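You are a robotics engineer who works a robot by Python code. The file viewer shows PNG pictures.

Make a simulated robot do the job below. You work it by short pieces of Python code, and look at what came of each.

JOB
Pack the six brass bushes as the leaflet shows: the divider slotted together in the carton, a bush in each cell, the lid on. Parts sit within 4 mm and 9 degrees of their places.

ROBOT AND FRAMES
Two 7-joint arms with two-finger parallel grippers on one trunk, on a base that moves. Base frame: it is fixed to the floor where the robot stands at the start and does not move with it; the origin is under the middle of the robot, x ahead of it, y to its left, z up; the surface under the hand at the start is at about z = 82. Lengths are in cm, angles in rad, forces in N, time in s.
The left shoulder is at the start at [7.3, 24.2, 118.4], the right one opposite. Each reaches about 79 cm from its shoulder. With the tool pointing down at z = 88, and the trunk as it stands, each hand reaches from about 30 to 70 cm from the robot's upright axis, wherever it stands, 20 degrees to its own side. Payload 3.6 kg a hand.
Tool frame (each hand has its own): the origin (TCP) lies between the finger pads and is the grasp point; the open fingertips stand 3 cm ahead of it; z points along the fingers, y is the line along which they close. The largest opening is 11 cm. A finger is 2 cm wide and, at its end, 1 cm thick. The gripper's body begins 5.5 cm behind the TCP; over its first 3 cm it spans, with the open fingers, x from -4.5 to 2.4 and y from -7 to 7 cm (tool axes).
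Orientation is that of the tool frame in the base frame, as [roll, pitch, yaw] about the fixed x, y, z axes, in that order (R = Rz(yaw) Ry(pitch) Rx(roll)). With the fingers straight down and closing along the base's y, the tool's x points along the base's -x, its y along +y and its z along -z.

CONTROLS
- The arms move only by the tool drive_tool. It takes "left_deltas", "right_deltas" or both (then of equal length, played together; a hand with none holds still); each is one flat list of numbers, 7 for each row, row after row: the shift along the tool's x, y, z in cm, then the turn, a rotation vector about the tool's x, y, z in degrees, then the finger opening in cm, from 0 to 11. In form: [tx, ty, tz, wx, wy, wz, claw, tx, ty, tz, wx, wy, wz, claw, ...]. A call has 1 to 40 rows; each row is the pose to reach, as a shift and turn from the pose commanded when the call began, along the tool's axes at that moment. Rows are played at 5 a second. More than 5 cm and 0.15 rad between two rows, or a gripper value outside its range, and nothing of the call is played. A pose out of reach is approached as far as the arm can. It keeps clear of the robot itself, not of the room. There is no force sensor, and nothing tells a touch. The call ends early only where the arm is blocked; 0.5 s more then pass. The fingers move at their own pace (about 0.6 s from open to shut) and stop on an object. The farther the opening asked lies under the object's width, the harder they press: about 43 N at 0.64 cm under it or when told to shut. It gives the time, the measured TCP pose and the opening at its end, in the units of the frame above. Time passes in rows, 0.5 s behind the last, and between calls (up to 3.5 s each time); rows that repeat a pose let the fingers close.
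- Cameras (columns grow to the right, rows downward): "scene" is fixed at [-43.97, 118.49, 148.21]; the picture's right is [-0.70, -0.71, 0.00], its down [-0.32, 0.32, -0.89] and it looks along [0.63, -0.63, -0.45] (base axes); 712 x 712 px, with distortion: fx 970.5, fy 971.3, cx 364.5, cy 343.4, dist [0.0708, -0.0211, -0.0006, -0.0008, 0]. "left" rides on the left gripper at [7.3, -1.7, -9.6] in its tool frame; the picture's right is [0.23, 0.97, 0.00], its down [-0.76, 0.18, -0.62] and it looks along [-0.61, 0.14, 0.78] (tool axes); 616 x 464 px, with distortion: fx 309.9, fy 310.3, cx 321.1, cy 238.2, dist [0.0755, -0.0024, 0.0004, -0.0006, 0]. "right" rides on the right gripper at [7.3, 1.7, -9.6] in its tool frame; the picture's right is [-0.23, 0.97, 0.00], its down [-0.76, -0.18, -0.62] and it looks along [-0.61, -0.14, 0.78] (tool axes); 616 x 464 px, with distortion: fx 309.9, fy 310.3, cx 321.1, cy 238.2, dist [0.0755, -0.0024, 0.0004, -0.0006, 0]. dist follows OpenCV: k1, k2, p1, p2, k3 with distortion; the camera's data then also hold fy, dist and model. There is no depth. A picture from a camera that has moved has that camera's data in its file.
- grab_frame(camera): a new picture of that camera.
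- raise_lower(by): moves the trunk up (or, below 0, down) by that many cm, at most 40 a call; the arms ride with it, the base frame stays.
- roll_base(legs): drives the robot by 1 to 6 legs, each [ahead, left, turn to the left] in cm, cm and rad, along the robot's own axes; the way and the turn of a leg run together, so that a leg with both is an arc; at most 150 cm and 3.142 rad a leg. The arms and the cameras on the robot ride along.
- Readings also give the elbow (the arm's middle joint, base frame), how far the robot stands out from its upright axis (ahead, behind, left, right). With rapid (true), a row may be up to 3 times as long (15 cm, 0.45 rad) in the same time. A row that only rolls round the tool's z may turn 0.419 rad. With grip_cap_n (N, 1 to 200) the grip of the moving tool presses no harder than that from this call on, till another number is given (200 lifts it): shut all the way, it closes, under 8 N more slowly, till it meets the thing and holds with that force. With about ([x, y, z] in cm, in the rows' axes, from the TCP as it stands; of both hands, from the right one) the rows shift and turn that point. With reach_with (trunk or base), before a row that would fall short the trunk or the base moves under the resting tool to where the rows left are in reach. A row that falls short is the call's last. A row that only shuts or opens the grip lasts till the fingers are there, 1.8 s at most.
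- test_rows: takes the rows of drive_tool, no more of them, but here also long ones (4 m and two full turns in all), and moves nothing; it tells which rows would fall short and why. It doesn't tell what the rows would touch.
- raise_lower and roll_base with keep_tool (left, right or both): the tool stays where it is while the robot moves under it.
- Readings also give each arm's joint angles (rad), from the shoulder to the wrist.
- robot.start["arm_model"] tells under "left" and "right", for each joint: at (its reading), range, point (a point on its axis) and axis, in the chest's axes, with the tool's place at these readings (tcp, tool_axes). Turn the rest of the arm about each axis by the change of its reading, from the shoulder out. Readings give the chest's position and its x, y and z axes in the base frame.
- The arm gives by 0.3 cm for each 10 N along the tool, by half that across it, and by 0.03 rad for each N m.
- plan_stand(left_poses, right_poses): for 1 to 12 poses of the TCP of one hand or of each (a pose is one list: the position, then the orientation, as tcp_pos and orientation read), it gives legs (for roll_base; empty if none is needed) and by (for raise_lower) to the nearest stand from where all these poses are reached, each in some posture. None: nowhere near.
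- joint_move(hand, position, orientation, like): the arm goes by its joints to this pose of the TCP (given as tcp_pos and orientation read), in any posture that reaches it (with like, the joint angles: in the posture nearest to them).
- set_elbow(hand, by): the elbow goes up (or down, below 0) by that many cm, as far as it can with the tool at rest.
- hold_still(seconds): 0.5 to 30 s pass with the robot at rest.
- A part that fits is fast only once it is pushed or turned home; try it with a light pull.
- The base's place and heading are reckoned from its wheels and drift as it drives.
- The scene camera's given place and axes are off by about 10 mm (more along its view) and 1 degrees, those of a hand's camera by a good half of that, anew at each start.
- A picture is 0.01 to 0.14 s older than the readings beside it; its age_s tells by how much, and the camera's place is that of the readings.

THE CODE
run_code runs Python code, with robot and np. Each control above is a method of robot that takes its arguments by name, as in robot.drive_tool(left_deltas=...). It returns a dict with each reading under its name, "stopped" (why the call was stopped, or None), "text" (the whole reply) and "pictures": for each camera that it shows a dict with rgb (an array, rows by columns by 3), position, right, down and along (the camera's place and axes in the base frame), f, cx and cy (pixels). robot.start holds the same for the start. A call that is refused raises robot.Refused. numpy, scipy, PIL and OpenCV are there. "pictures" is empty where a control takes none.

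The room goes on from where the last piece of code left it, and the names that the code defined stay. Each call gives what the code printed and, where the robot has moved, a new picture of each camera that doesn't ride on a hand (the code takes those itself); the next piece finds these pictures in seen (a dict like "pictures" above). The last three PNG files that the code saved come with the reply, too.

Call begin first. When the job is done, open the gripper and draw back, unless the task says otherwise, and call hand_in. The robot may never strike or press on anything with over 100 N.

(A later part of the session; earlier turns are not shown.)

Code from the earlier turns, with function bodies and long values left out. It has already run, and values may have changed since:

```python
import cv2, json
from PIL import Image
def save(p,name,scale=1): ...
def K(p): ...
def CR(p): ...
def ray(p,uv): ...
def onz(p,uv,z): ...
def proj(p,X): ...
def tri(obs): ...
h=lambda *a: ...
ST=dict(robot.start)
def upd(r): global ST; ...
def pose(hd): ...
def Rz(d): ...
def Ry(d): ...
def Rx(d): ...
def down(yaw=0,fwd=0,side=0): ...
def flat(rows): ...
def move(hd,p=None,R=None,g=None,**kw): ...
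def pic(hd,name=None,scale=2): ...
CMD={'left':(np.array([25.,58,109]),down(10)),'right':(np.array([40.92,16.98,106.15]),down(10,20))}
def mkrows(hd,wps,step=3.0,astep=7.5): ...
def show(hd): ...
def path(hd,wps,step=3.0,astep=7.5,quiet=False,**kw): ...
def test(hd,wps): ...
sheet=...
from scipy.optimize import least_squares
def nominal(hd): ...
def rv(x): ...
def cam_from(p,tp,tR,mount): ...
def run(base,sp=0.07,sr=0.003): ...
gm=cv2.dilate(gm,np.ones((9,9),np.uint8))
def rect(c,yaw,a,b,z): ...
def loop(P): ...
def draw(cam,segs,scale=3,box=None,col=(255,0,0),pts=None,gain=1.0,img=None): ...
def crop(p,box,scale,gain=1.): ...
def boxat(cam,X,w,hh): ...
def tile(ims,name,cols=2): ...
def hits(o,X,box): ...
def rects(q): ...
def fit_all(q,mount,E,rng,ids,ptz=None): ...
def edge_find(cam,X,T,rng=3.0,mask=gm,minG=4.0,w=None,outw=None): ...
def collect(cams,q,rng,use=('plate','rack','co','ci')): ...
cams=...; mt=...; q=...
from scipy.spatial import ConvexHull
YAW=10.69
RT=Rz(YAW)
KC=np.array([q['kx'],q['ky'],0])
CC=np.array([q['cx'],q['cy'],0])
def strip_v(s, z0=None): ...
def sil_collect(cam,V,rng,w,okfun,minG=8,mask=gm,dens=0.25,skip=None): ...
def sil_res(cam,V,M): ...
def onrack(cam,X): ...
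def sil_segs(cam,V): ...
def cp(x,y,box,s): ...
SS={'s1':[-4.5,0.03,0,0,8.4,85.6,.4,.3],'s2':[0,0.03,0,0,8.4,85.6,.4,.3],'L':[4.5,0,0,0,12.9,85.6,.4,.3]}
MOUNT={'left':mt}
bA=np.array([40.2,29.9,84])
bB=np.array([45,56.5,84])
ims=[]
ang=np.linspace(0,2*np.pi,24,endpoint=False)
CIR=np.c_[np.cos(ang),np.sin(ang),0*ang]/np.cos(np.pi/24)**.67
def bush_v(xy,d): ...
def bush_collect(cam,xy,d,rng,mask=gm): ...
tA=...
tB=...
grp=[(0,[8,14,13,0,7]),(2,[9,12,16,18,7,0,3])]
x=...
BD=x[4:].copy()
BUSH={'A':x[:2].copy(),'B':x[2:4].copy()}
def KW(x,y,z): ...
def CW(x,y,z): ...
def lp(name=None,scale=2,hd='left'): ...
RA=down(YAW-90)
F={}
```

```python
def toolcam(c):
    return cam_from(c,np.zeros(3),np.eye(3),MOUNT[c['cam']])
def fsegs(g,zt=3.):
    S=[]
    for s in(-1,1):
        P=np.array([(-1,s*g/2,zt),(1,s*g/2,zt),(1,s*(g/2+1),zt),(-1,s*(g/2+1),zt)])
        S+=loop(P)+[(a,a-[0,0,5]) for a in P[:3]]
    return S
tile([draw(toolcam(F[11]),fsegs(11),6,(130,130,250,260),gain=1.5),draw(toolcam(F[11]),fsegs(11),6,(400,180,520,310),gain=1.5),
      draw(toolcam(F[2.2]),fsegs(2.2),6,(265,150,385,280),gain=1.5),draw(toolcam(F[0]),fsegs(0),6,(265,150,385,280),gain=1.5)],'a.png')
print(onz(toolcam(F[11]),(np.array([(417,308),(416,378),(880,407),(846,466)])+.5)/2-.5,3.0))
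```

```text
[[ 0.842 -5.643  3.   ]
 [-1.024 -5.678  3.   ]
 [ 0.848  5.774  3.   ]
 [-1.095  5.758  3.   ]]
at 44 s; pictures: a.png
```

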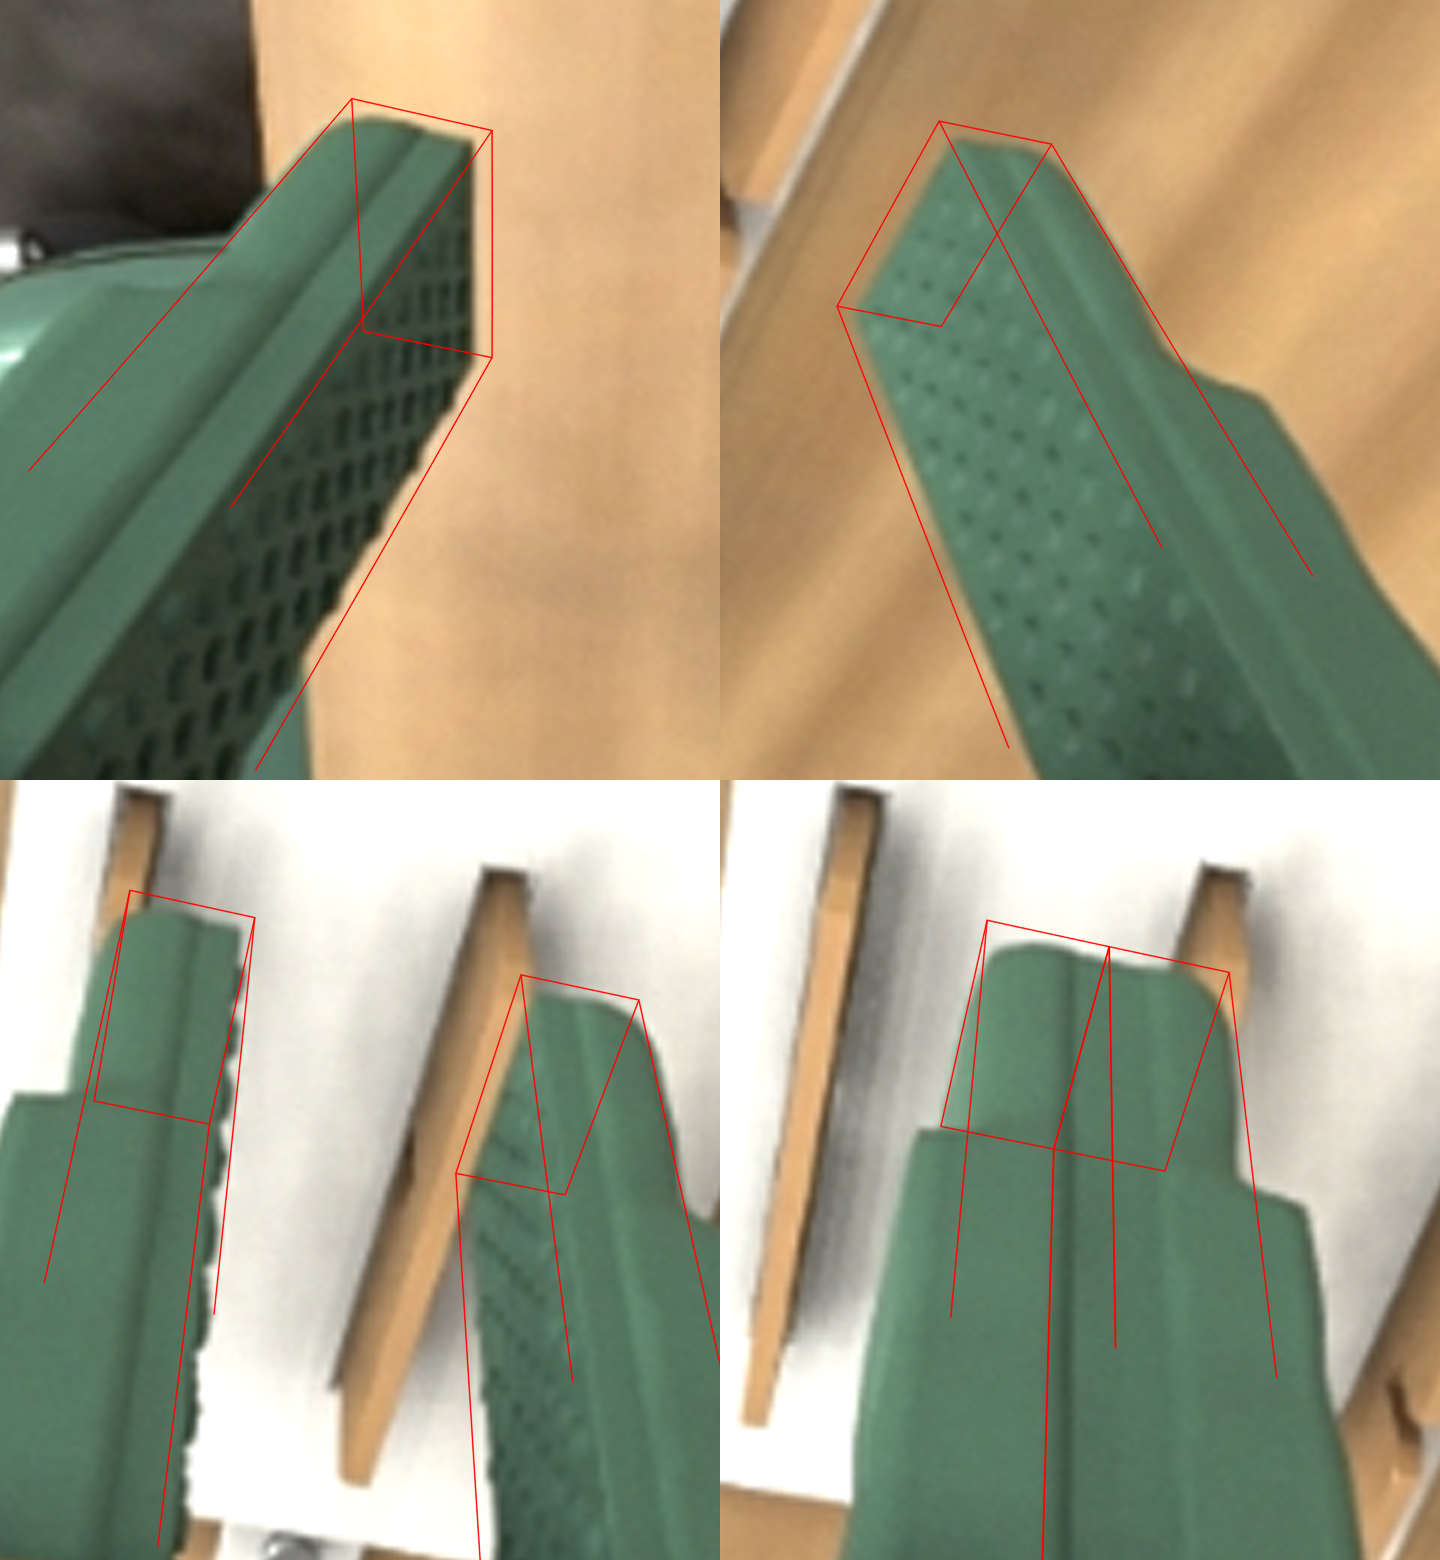

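```python
def gmask(g):
    m=np.zeros((464,616),np.uint8)
    cv2.fillPoly(m,[(np.array([(0,560),(120,490),(180,525),(920,625),(1130,670),(1232,850),(1232,928),(0,928)])/2).astype(np.int32)],1)
    tc=toolcam(F[0])
    for s in(-1,1):
        for t,z0,z1,w in((1.1,3,-6,1.05),(1.7,.8,-6,1.15),(2.3,-2,-6,1.3)):
            P=np.array([(x,s*(g/2+y),z) for x in(-w,w) for y in(0,t) for z in(z0,z1)])
            cv2.fillConvexPoly(m,cv2.convexHull(proj(tc,P).astype(np.int32)),1)
    return cv2.dilate(m,np.ones((7,7),np.uint8))
move('left',KW(-2.25,6,88),RA)
TT=[]
for z in(86.6,86.3,86.1,85.95,85.8,85.65,85.5):
    move('left',KW(-2.25,6,z),RA); TT.append(lp())
    if ST['left_tcp_pos'][2]-z>0.3: break
move('left',KW(-2.25,6,92),RA)
# image shift against the first picture
g0=cv2.cvtColor(TT[0]['rgb'],cv2.COLOR_RGB2GRAY)
pts=cv2.goodFeaturesToTrack(g0,30,0.05,8,mask=(1-gmask(0)).astype(np.uint8))
X=onz(TT[0],pts.reshape(-1,2),83.3); keep=(np.abs(((X-KC)@RT)[:,0])<6.2)&(((X-KC)@RT)[:,1]>6)
pts=pts[keep];X=X[keep]; print(len(pts))
for c in TT[1:]:
    p1,st,_=cv2.calcOpticalFlowPyrLK(g0,cv2.cvtColor(c['rgb'],cv2.COLOR_RGB2GRAY),pts,None,winSize=(11,11))
    so=least_squares(lambda d:(proj(TT[0],X-d)-p1.reshape(-1,2)).ravel(),np.zeros(3),loss='soft_l1',f_scale=.2)
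    print(c['cmd'][0][2],so.x,86.6+so.x[2])
save(TT[-1],'a.png',2)
```

```text
left t 45.1 p [18.51 69.05 88.02] rpy [ -0.15   0.   -79.5 ] gap 0.0 | err [-0.13  0.23  0.02] [-0.03  0.15 -0.19] q [ 1.11  1.67 -1.97  1.28  2.22 -0.84 -1.77]
left t 45.8 p [18.53 68.83 86.66] rpy [ -0.15   0.11 -79.5 ] gap 0.0 | err [-0.11  0.01  0.06] [ 0.09  0.17 -0.19] q [ 1.09  1.63 -2.01  1.24  2.26 -0.79 -1.81]
pic 23 left
left t 46.5 p [18.54 68.82 86.3 ] rpy [ -0.15   0.11 -79.5 ] gap 0.0 | err [-0.1 -0.   0. ] [ 0.09  0.17 -0.19] q [ 1.09  1.62 -2.01  1.24  2.28 -0.78 -1.82]
pic 24 left
left t 46.8 p [18.56 68.85 86.26] rpy [ -0.15   0.11 -79.5 ] gap 0.0 | err [-0.08  0.03  0.16] [ 0.09  0.17 -0.19] q [ 1.09  1.61 -2.02  1.23  2.28 -0.78 -1.83]
pic 25 left
left t 47.2 p [18.55 68.85 86.26] rpy [ -0.03   0.11 -79.5 ] gap 0.0 | err [-0.09  0.03  0.31] [ 0.11  0.05 -0.19] q [ 1.09  1.61 -2.02  1.23  2.29 -0.77 -1.83]
pic 26 left
left t 48.2 p [18.45 68.85 92.06] rpy [ -0.03   0.23 -79.5 ] gap 0.0 | err [-0.19  0.03  0.06] [ 0.22  0.08 -0.19] q [ 1.16  1.79 -1.86  1.39  2.13 -0.99 -1.65]
8
86.3 [ 0.055 -0.019 -0.302] 86.29766956775168
86.1 [ 0.072 -0.023 -0.425] 86.17483761657265
85.95 [ 0.07  -0.021 -0.415] 86.18452202333678
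at 48 s; pictures: scene, a.png
```

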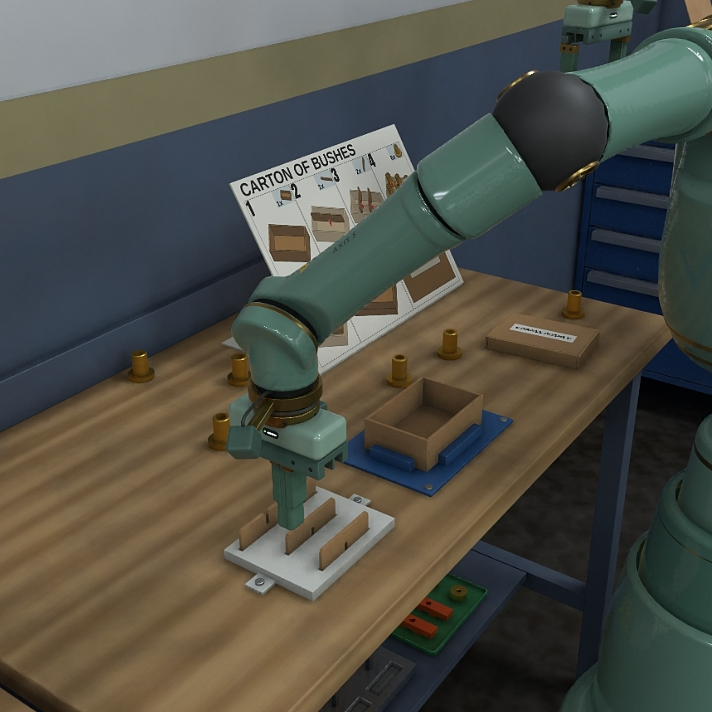

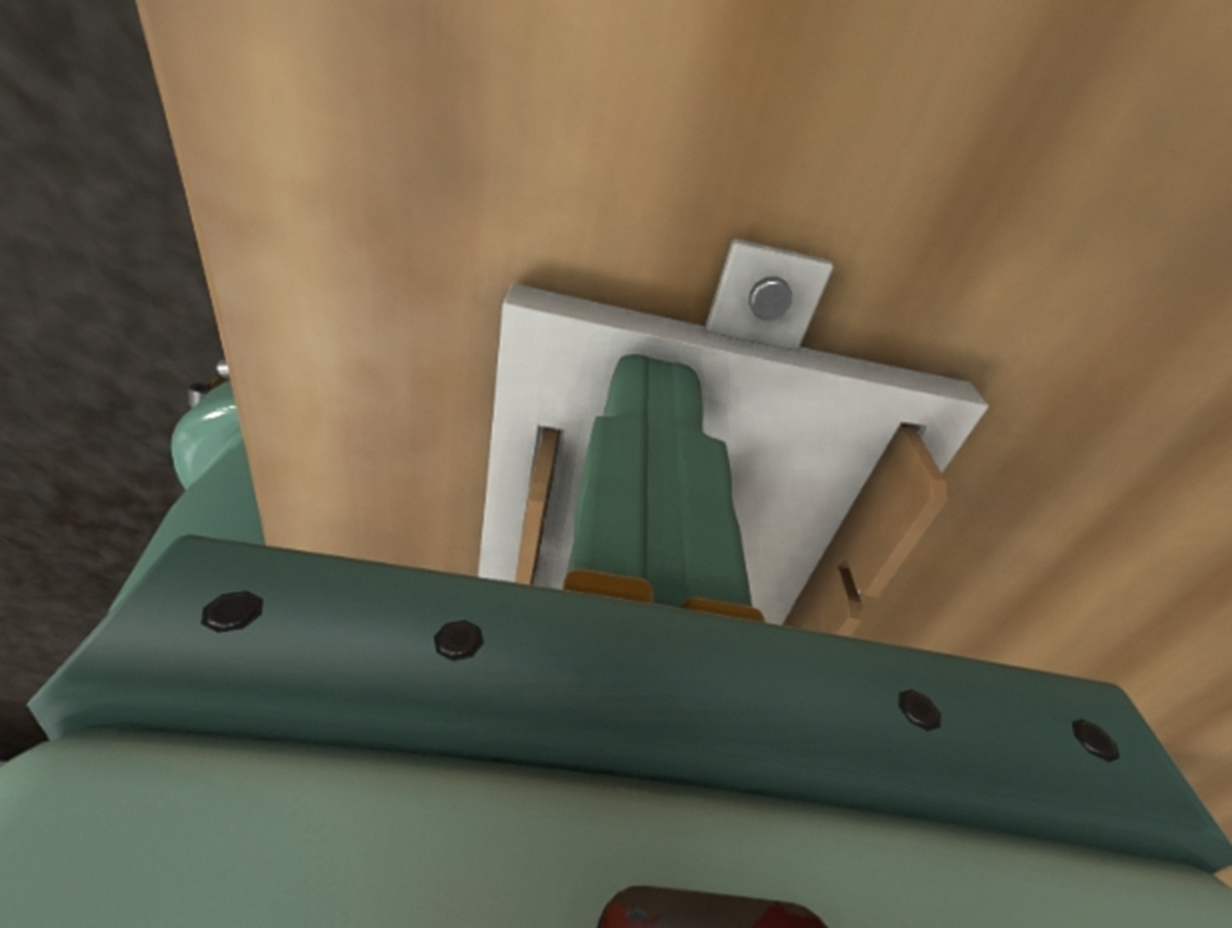

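```python
TIP=2.86
def hold(hd='left',n=2,**kw): return path(hd,[(None,None)]*n,**kw)
def go(p=None,R=None,g=None,n=2,hd='left',**kw): return path(hd,[(p,R,g)]+[(None,None,g)]*n,**kw)
go(KW(4.51,0,91),RA,2.0)
go(KW(4.51,0,86.7),RA,2.0,step=1.0)
c=lp()
Image.fromarray(draw(c,sum([sil_segs(c,strip_v(s)) for s in SS.values()],[])+loop(rects(q)['rack'][0]),4,(170,0,520,330))).save('a.png')
```

```text
left t 49.5 p [26.37 64.2  90.89] rpy [ -0.15   0.11 -79.5 ] gap 2.0 | err [-0.03  0.02 -0.11] [ 0.09  0.17 -0.19] q [ 1.14  1.64 -1.75  1.44  2.   -1.05 -1.36]
left t 50.9 p [26.19 64.3  86.67] rpy [ -0.15   0.11 -79.5 ] gap 2.0 | err [-0.21  0.12 -0.03] [ 0.09  0.17 -0.19] q [ 1.06  1.54 -1.81  1.33  2.04 -0.91 -1.45]
pic 27 left
at 51 s; pictures: scene, a.png
```

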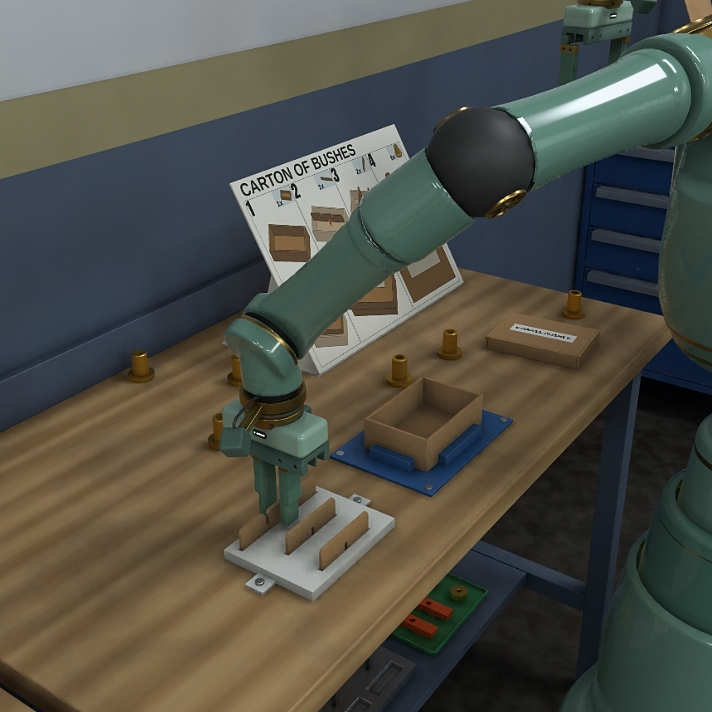

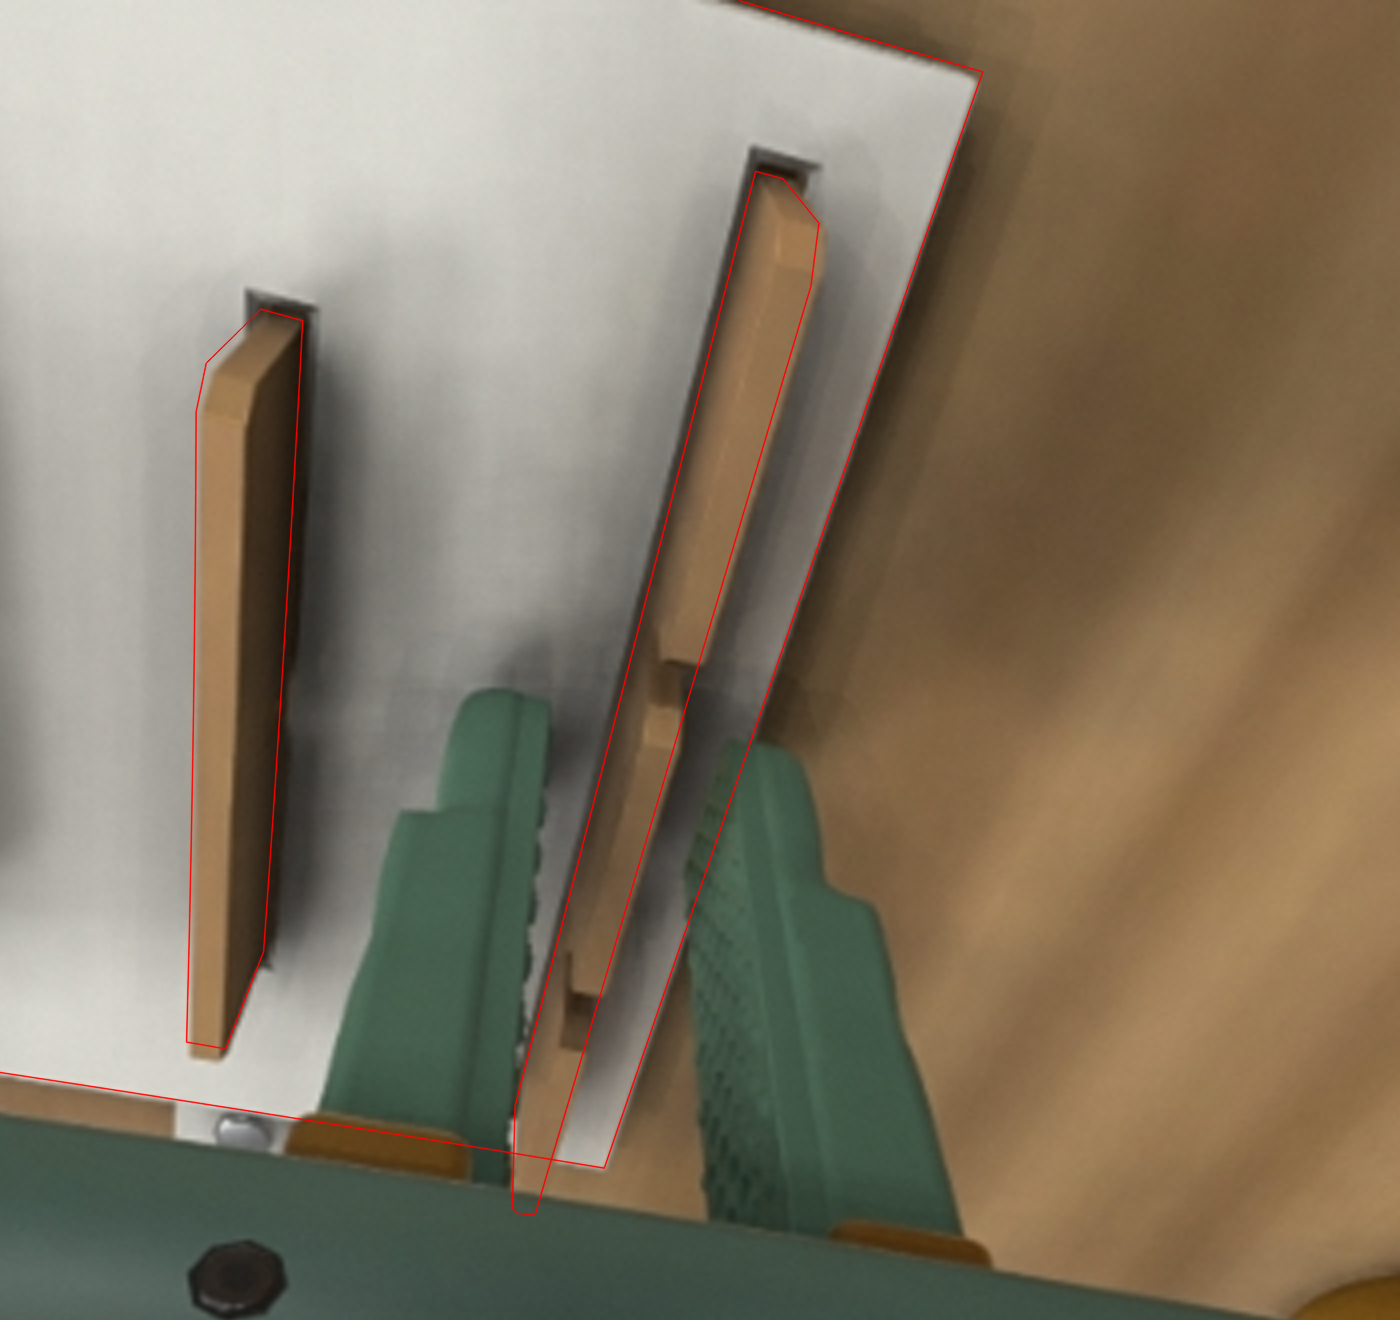

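```python
go(None,None,0.8,n=1,grip_cap_n=35)
go(None,None,0.0,n=4)
c1=lp()
go(KW(4.51,0,89),RA,step=0.6,n=0)
go(KW(4.51,0,93),RA,step=1.5)
c2=lp()
tile([crop(c,(220,0,460,330),3.5) for c in(c1,c2)],'a.png')
```

```text
left t 51.8 p [26.19 64.3  86.66] rpy [ -0.15   0.11 -79.5 ] gap 0.84 | err [-0.21  0.12 -0.04] [ 0.09  0.17 -0.19] q [ 1.06  1.54 -1.81  1.33  2.04 -0.91 -1.45]
left t 53.2 p [26.18 64.27 86.65] rpy [ -0.15   0.11 -79.45] gap 0.31 | err [-0.22  0.09 -0.05] [ 0.09  0.17 -0.14] q [ 1.06  1.54 -1.8   1.33  2.04 -0.91 -1.45]
pic 28 left
left t 54.5 p [26.28 64.23 88.95] rpy [ -0.15   0.23 -79.45] gap 0.31 | err [-0.12  0.05 -0.05] [ 0.2   0.19 -0.14] q [ 1.09  1.6  -1.76  1.39  2.01 -0.98 -1.4 ]
left t 55.6 p [26.42 64.34 93.06] rpy [ -0.21   0.11 -79.5 ] gap 0.31 | err [0.02 0.16 0.06] [ 0.07  0.22 -0.19] q [ 1.13  1.68 -1.68  1.47  2.01 -1.12 -1.33]
pic 29 left
at 56 s; pictures: scene, a.png
```

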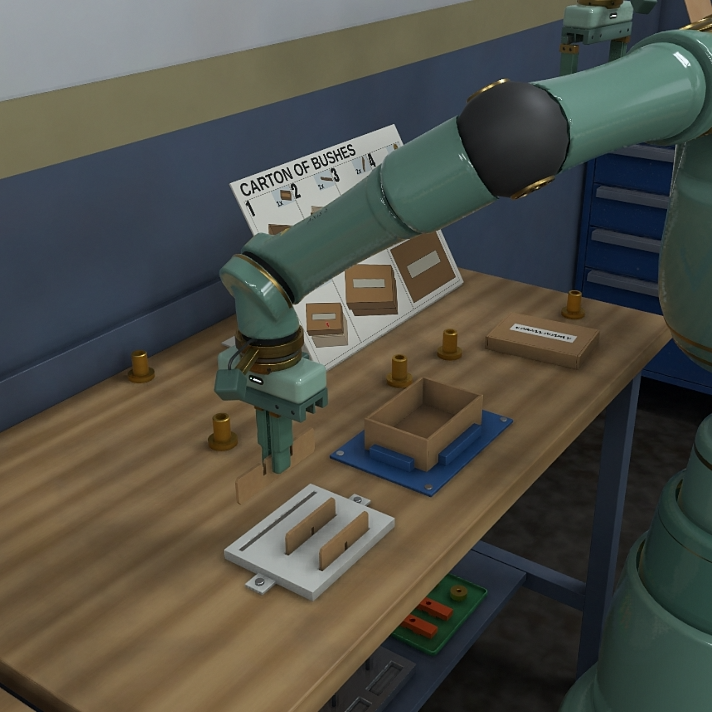

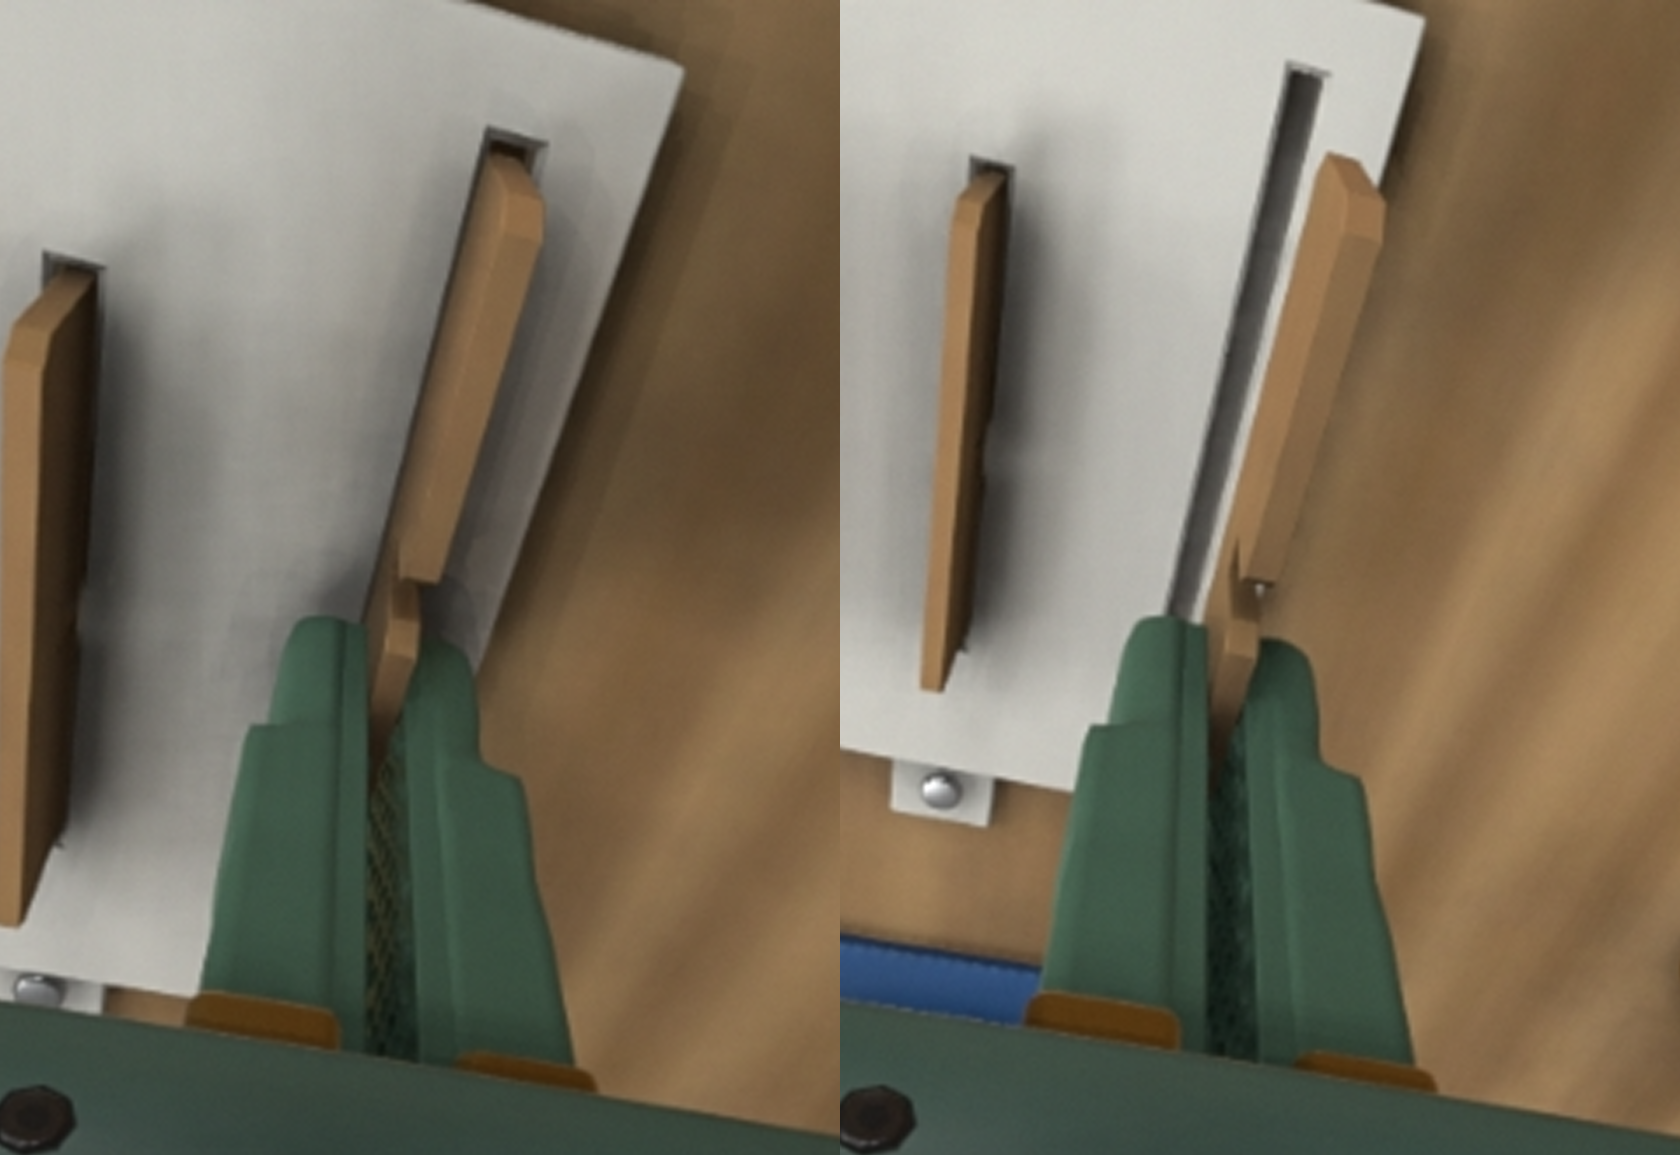

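```python
tc=toolcam(c2)
print('top chamfer edge',onz(tc,[cp(1345-840,233,(220,0),3.5),cp(1381-840,243,(220,0),3.5)],1.07))
print('end edge',onz(tc,[cp(1350-840,195,(220,0),3.5),cp(1385-840,205,(220,0),3.5)],1.37))
for z in(3.6,3.8,4.0,4.2):print(z,onz(tc,[cp(1328-840,152,(220,0),3.5),cp(1360-840,160,(220,0),3.5)],z))
def locate(c,extra=None,use=('plate','co','ci'),verbose=True,sp=.1,sr=.002):
    global gm
    old=gm; gm=gmask(c['gap']) if c['cam']=='left' else None
    if extra is not None: gm=gm|extra
    tp,tR=c['cmd']; e=np.zeros(6); RR=rects(q)
    try:
        for rng in(5,2.5):
            mk=lambda e:cam_from(c,tp+e[:3],rv(e[3:])@tR,MOUNT[c['cam']])
            M=collect({0:mk(e)},q,rng,use)[0]
            X=np.vstack([RR[nm][0][j]+ts[:,None]*(RR[nm][0][(j+1)%4]-RR[nm][0][j]) for nm,j,ts,uv,n in M]); U=np.vstack([a[3] for a in M]); N=np.vstack([a[4] for a in M])
            so=least_squares(lambda e:np.r_[((proj(mk(e),X)-U)*N).sum(1)/.4,e[:3]/sp,e[3:]/sr],e,loss='soft_l1'); e=so.x
    finally: gm=old
    sd=np.sqrt(np.diag(np.linalg.inv(so.jac.T@so.jac)))
    if verbose: print('locate n',len(X),[(a[0],a[1]) for a in M],'rms',round(np.sqrt(np.mean(so.fun[:len(X)]**2))*.4,2),'err(table frame)',(RT.T@e[:3]).round(3),'rot',np.degrees(RT.T@e[3:]).round(2),'sd',sd[:3].round(2))
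    o=mk(e); o['e']=e; o['atp']=tp+e[:3]; o['atR']=rv(e[3:])@tR
    return o
def box_mask(c,V,dil=7):
    m=np.zeros((464,616),np.uint8); cv2.fillConvexPoly(m,cv2.convexHull(proj(toolcam(c),V).astype(np.int32)),1); return cv2.dilate(m,np.ones((dil,dil),np.uint8))
def tbox(x0,x1,y0,y1,z0,z1): return np.array([(x,y,z) for x in(x0,x1) for y in(y0,y1) for z in(z0,z1)],float)
path('left',[(KW(4.51,0,95),RA),(CW(0,0,95),RA)],step=2.5)
go(CW(0,0,92.2),RA,step=1,n=3)
c=lp(); LM=box_mask(c,tbox(-6.5,6.5,-.25,.25,1,4.5)); c=locate(c,LM)
Image.fromarray(draw(c,sum([loop(rects(q)[k][0]) for k in('plate','co','ci')],[]),4,(170,0,520,330),gain=1.2)).save('a.png')
```

```text
top chamfer edge [[ 6.097 -0.124  1.07 ]
 [ 6.093  0.228  1.07 ]]
end edge [[ 6.349 -0.132  1.37 ]
 [ 6.345  0.213  1.37 ]]
3.6 [[ 6.377 -0.172  3.6  ]
 [ 6.384  0.189  3.6  ]]
3.8 [[ 6.355 -0.149  3.8  ]
 [ 6.363  0.218  3.8  ]]
4.0 [[ 6.333 -0.125  4.   ]
 [ 6.341  0.246  4.   ]]
4.2 [[ 6.312 -0.102  4.2  ]
 [ 6.32   0.275  4.2  ]]
left t 58.5 p [27.65 38.99 94.86] rpy [ -0.09   0.23 -79.5 ] gap 0.31 | err [ 0.08  0.01 -0.14] [ 0.21  0.13 -0.19] q [ 1.08  1.56 -1.56  2.26  1.57 -1.37 -0.22]
left t 59.8 p [27.56 39.06 92.24] rpy [ -0.09   0.23 -79.5 ] gap 0.31 | err [-0.01  0.08  0.04] [ 0.21  0.13 -0.19] q [ 1.03  1.52 -1.6   2.21  1.48 -1.29 -0.22]
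pic 30 left
locate n 94 [('plate', 0), ('plate', 2), ('co', 0), ('co', 2), ('ci', 1)] rms 0.11 err(table frame) [-0.047 -0.034  0.043] rot [ 0.08  0.05 -0.12] sd [0.01 0.01 0.01]
at 60 s; pictures: scene, a.png
```

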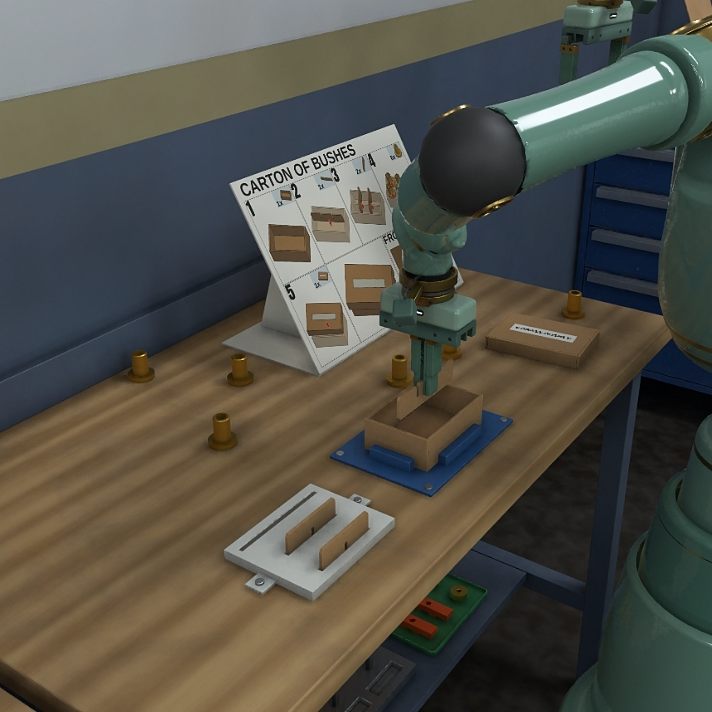

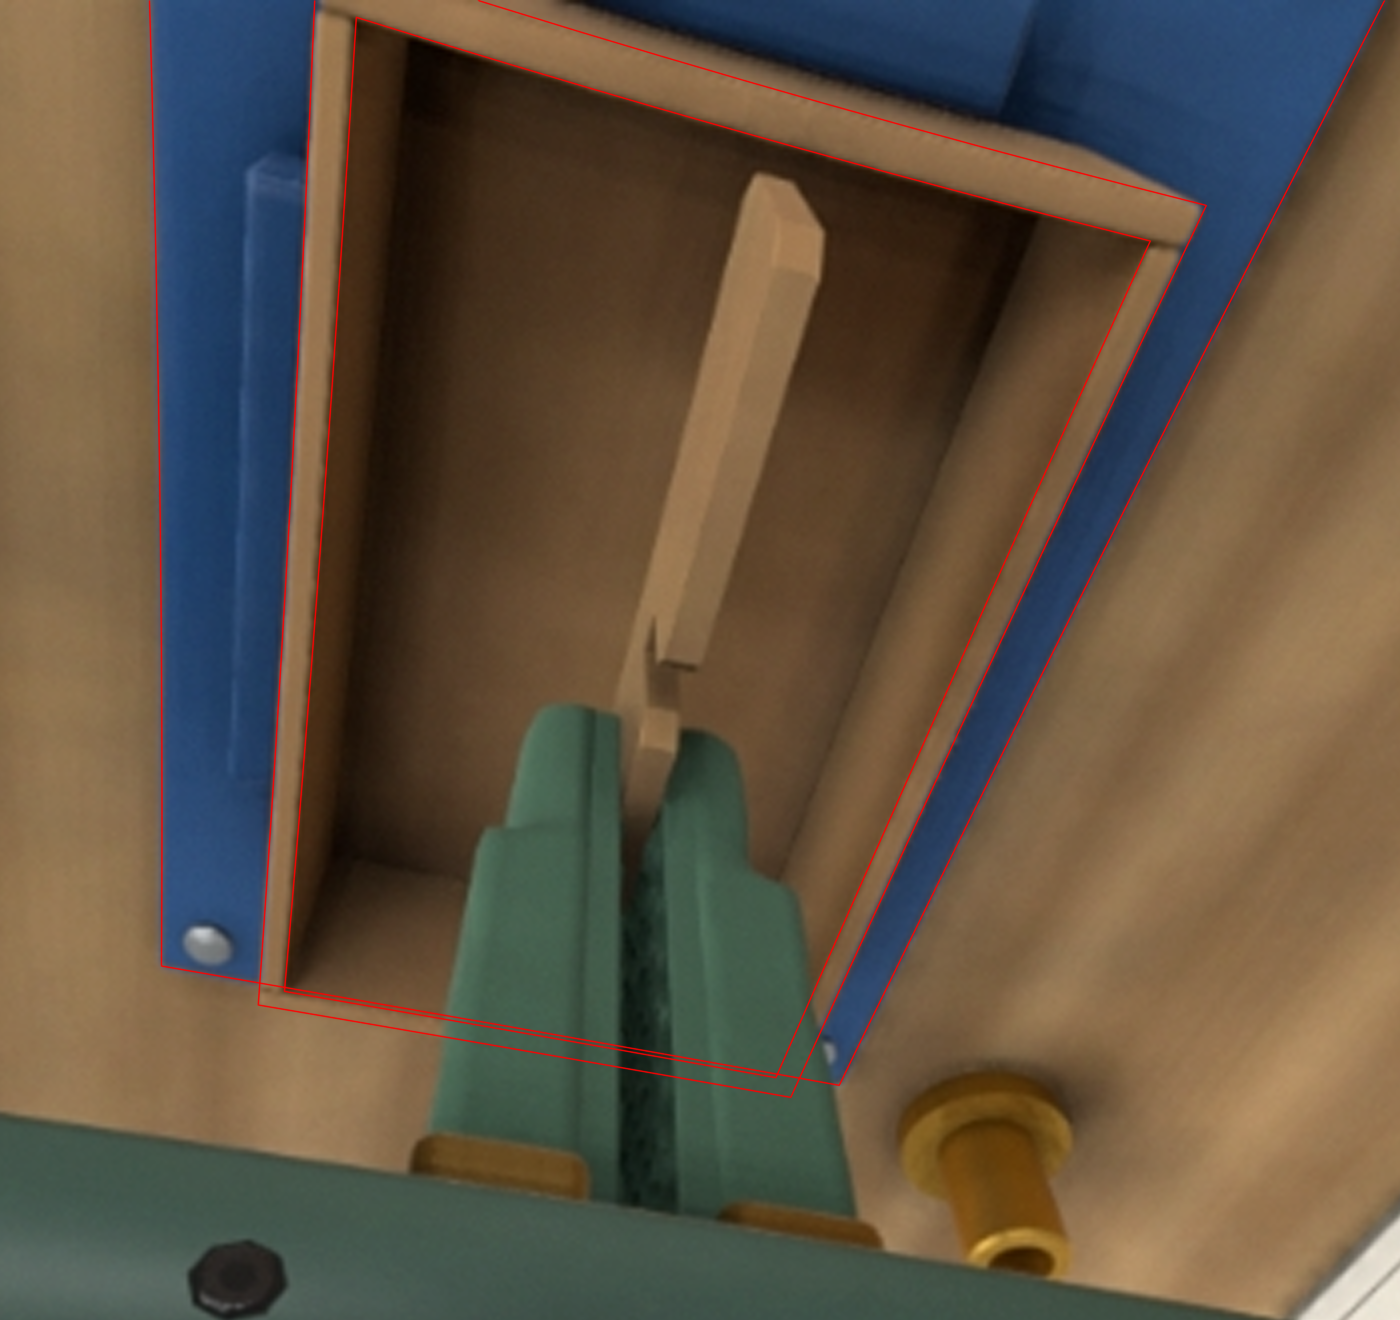

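```python
go(CW(0,0.10,91.6),RA,step=.5)
c=locate(lp(),LM)
go(CW(0,0.10,90.4),RA,step=.3)
c=locate(lp(),LM)
Image.fromarray(draw(c,[],4,(170,0,520,330),gain=1.2)).save('a.png')
```

```text
left t 60.7 p [27.49 39.05 91.55] rpy [ -0.09   0.11 -79.5 ] gap 0.31 | err [-0.06 -0.03 -0.05] [ 0.1   0.11 -0.19] q [ 1.02  1.51 -1.6   2.2   1.47 -1.27 -0.23]
pic 31 left
locate n 92 [('plate', 0), ('plate', 2), ('co', 0), ('co', 2), ('ci', 1)] rms 0.11 err(table frame) [-0.051  0.001  0.034] rot [ 0.06  0.07 -0.13] sd [0.01 0.01 0.01]
left t 62.0 p [27.53 39.11 90.36] rpy [ -0.21   0.11 -79.5 ] gap 0.31 | err [-0.02  0.03 -0.04] [ 0.07  0.22 -0.19] q [ 1.05  1.48 -1.68  2.16  1.42 -1.22 -0.23]
pic 32 left
locate n 89 [('plate', 0), ('plate', 2), ('co', 0), ('co', 2), ('ci', 1)] rms 0.11 err(table frame) [ 0.004 -0.013 -0.02 ] rot [ 0.09  0.06 -0.13] sd [0.01 0.01 0.01]
at 62 s; pictures: scene, a.png
```

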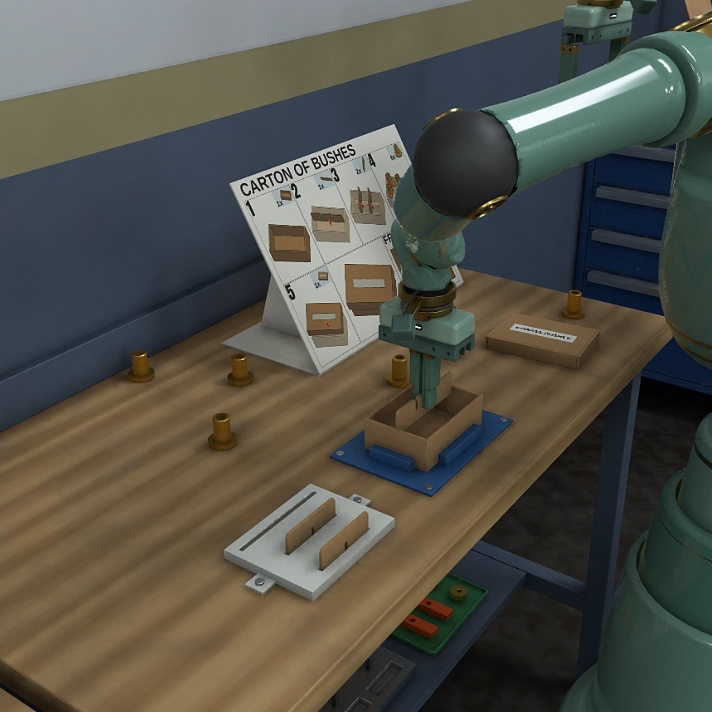

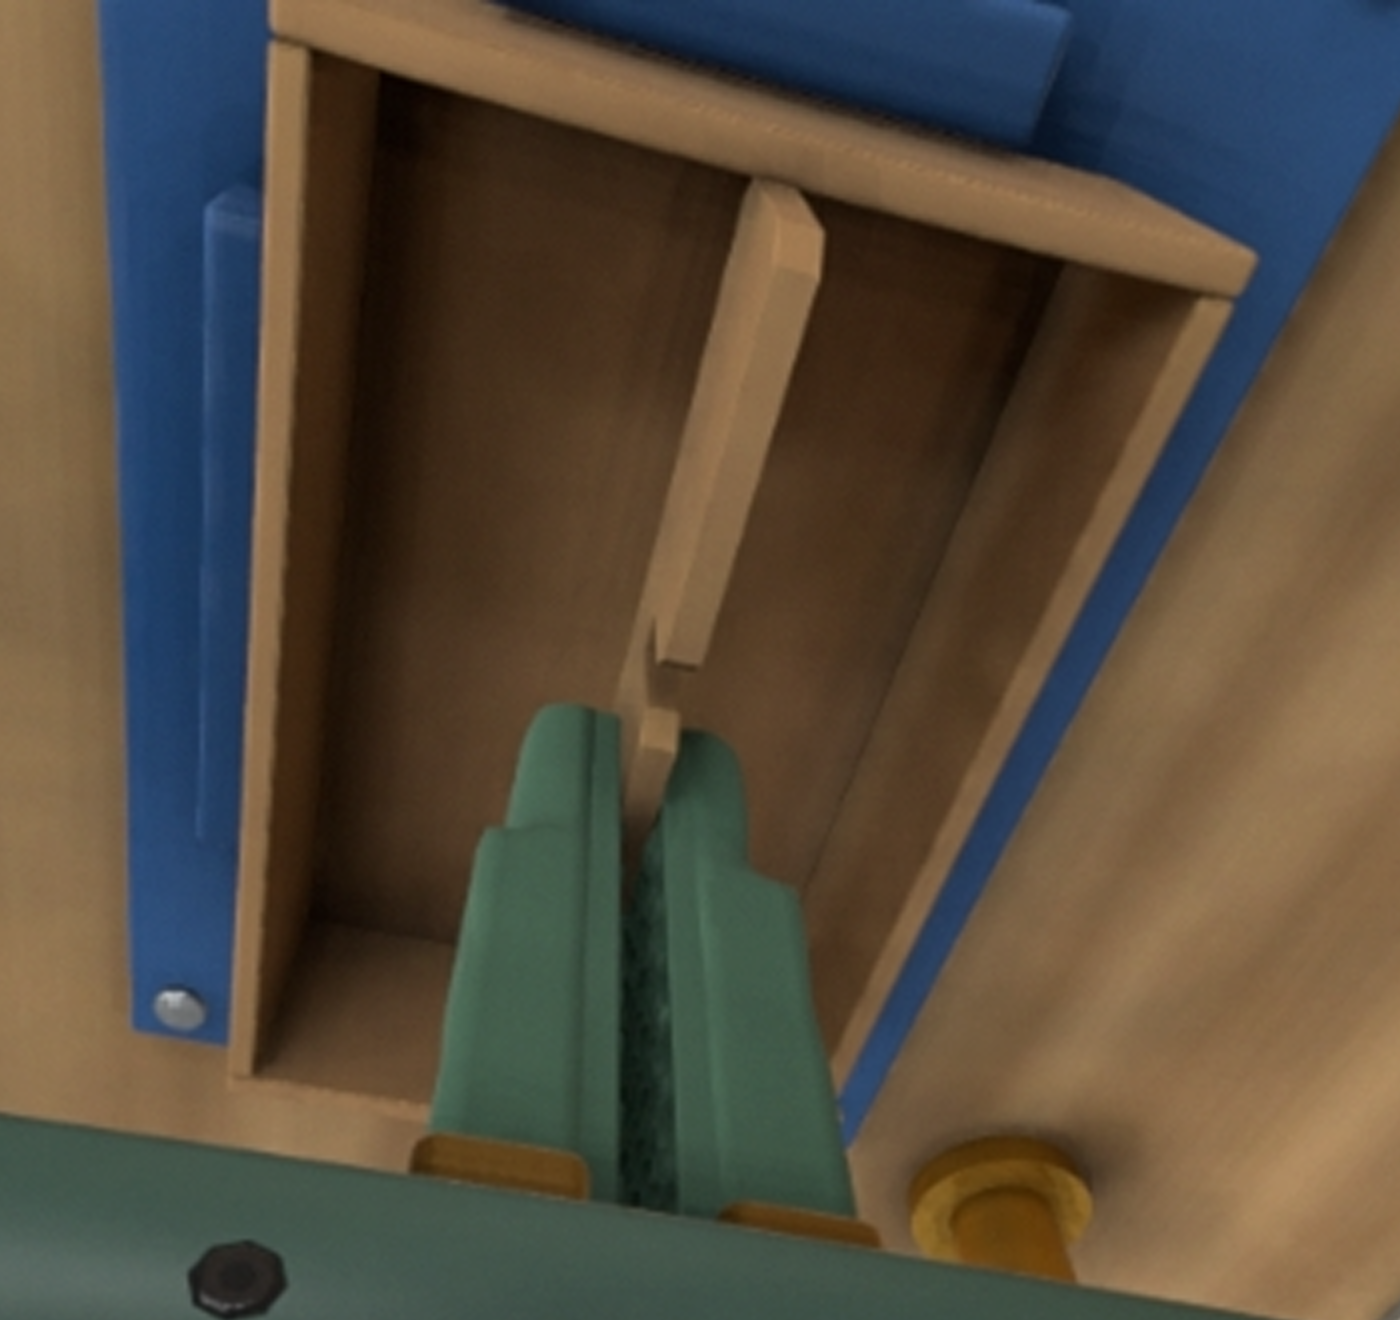

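```python
go(CW(-0.02,0.08,87.7),RA,step=.5)
for z in np.arange(87.5,86.5,-.15):
    go(CW(-0.02,0.08,z),RA,n=1,quiet=True); c=locate(lp(),LM); print(z,ST['left_tcp_pos'],c['atp'][2])
    if c['e'][2]>0.12: break
Image.fromarray(draw(c,[],4,(170,0,520,330),gain=1.2)).save('a.png')
```

```text
left t 63.7 p [27.58 39.06 87.71] rpy [ -0.21   0.11 -79.5 ] gap 0.31 | err [0.04 0.   0.01] [ 0.07  0.22 -0.19] q [ 1.    1.42 -1.7   2.09  1.35 -1.15 -0.23]
pic 33 left
locate n 54 [('plate', 0), ('co', 0), ('ci', 1)] rms 0.11 err(table frame) [ 0.014 -0.032 -0.004] rot [ 0.05 -0.04 -0.08] sd [0.02 0.01 0.08]
87.5 [27.41, 39.08, 87.39] 87.49589750942738
pic 34 left
locate n 54 [('plate', 0), ('co', 0), ('ci', 1)] rms 0.11 err(table frame) [ 0.047 -0.029 -0.002] rot [ 0.05 -0.02 -0.1 ] sd [0.02 0.01 0.08]
87.35 [27.6, 39.21, 87.28] 87.34842026253641
pic 35 left
locate n 55 [('plate', 0), ('co', 0), ('ci', 1)] rms 0.11 err(table frame) [-0.028  0.007  0.023] rot [ 0.05 -0.01 -0.12] sd [0.02 0.01 0.08]
87.19999999999999 [27.47, 39.09, 87.28] 87.22284767483922
pic 36 left
locate n 53 [('plate', 0), ('co', 0), ('ci', 1)] rms 0.13 err(table frame) [-0.038  0.009  0.07 ] rot [ 0.06  0.03 -0.11] sd [0.02 0.02 0.09]
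87.04999999999998 [27.47, 39.11, 87.25] 87.1204065548545
pic 37 left
locate n 53 [('plate', 0), ('co', 0), ('ci', 1)] rms 0.14 err(table frame) [-0.083 -0.017  0.072] rot [ 0.08  0.01 -0.12] sd [0.02 0.02 0.09]
86.89999999999998 [27.46, 39.1, 87.24] 86.97233950303693
pic 38 left
locate n 53 [('plate', 0), ('co', 0), ('ci', 1)] rms 0.15 err(table frame) [-0.067 -0.02   0.247] rot [ 0.07  0.07 -0.12] sd [0.03 0.03 0.14]
86.74999999999997 [27.48, 39.09, 87.24] 86.9970679044863
at 67 s; pictures: scene, a.png
```

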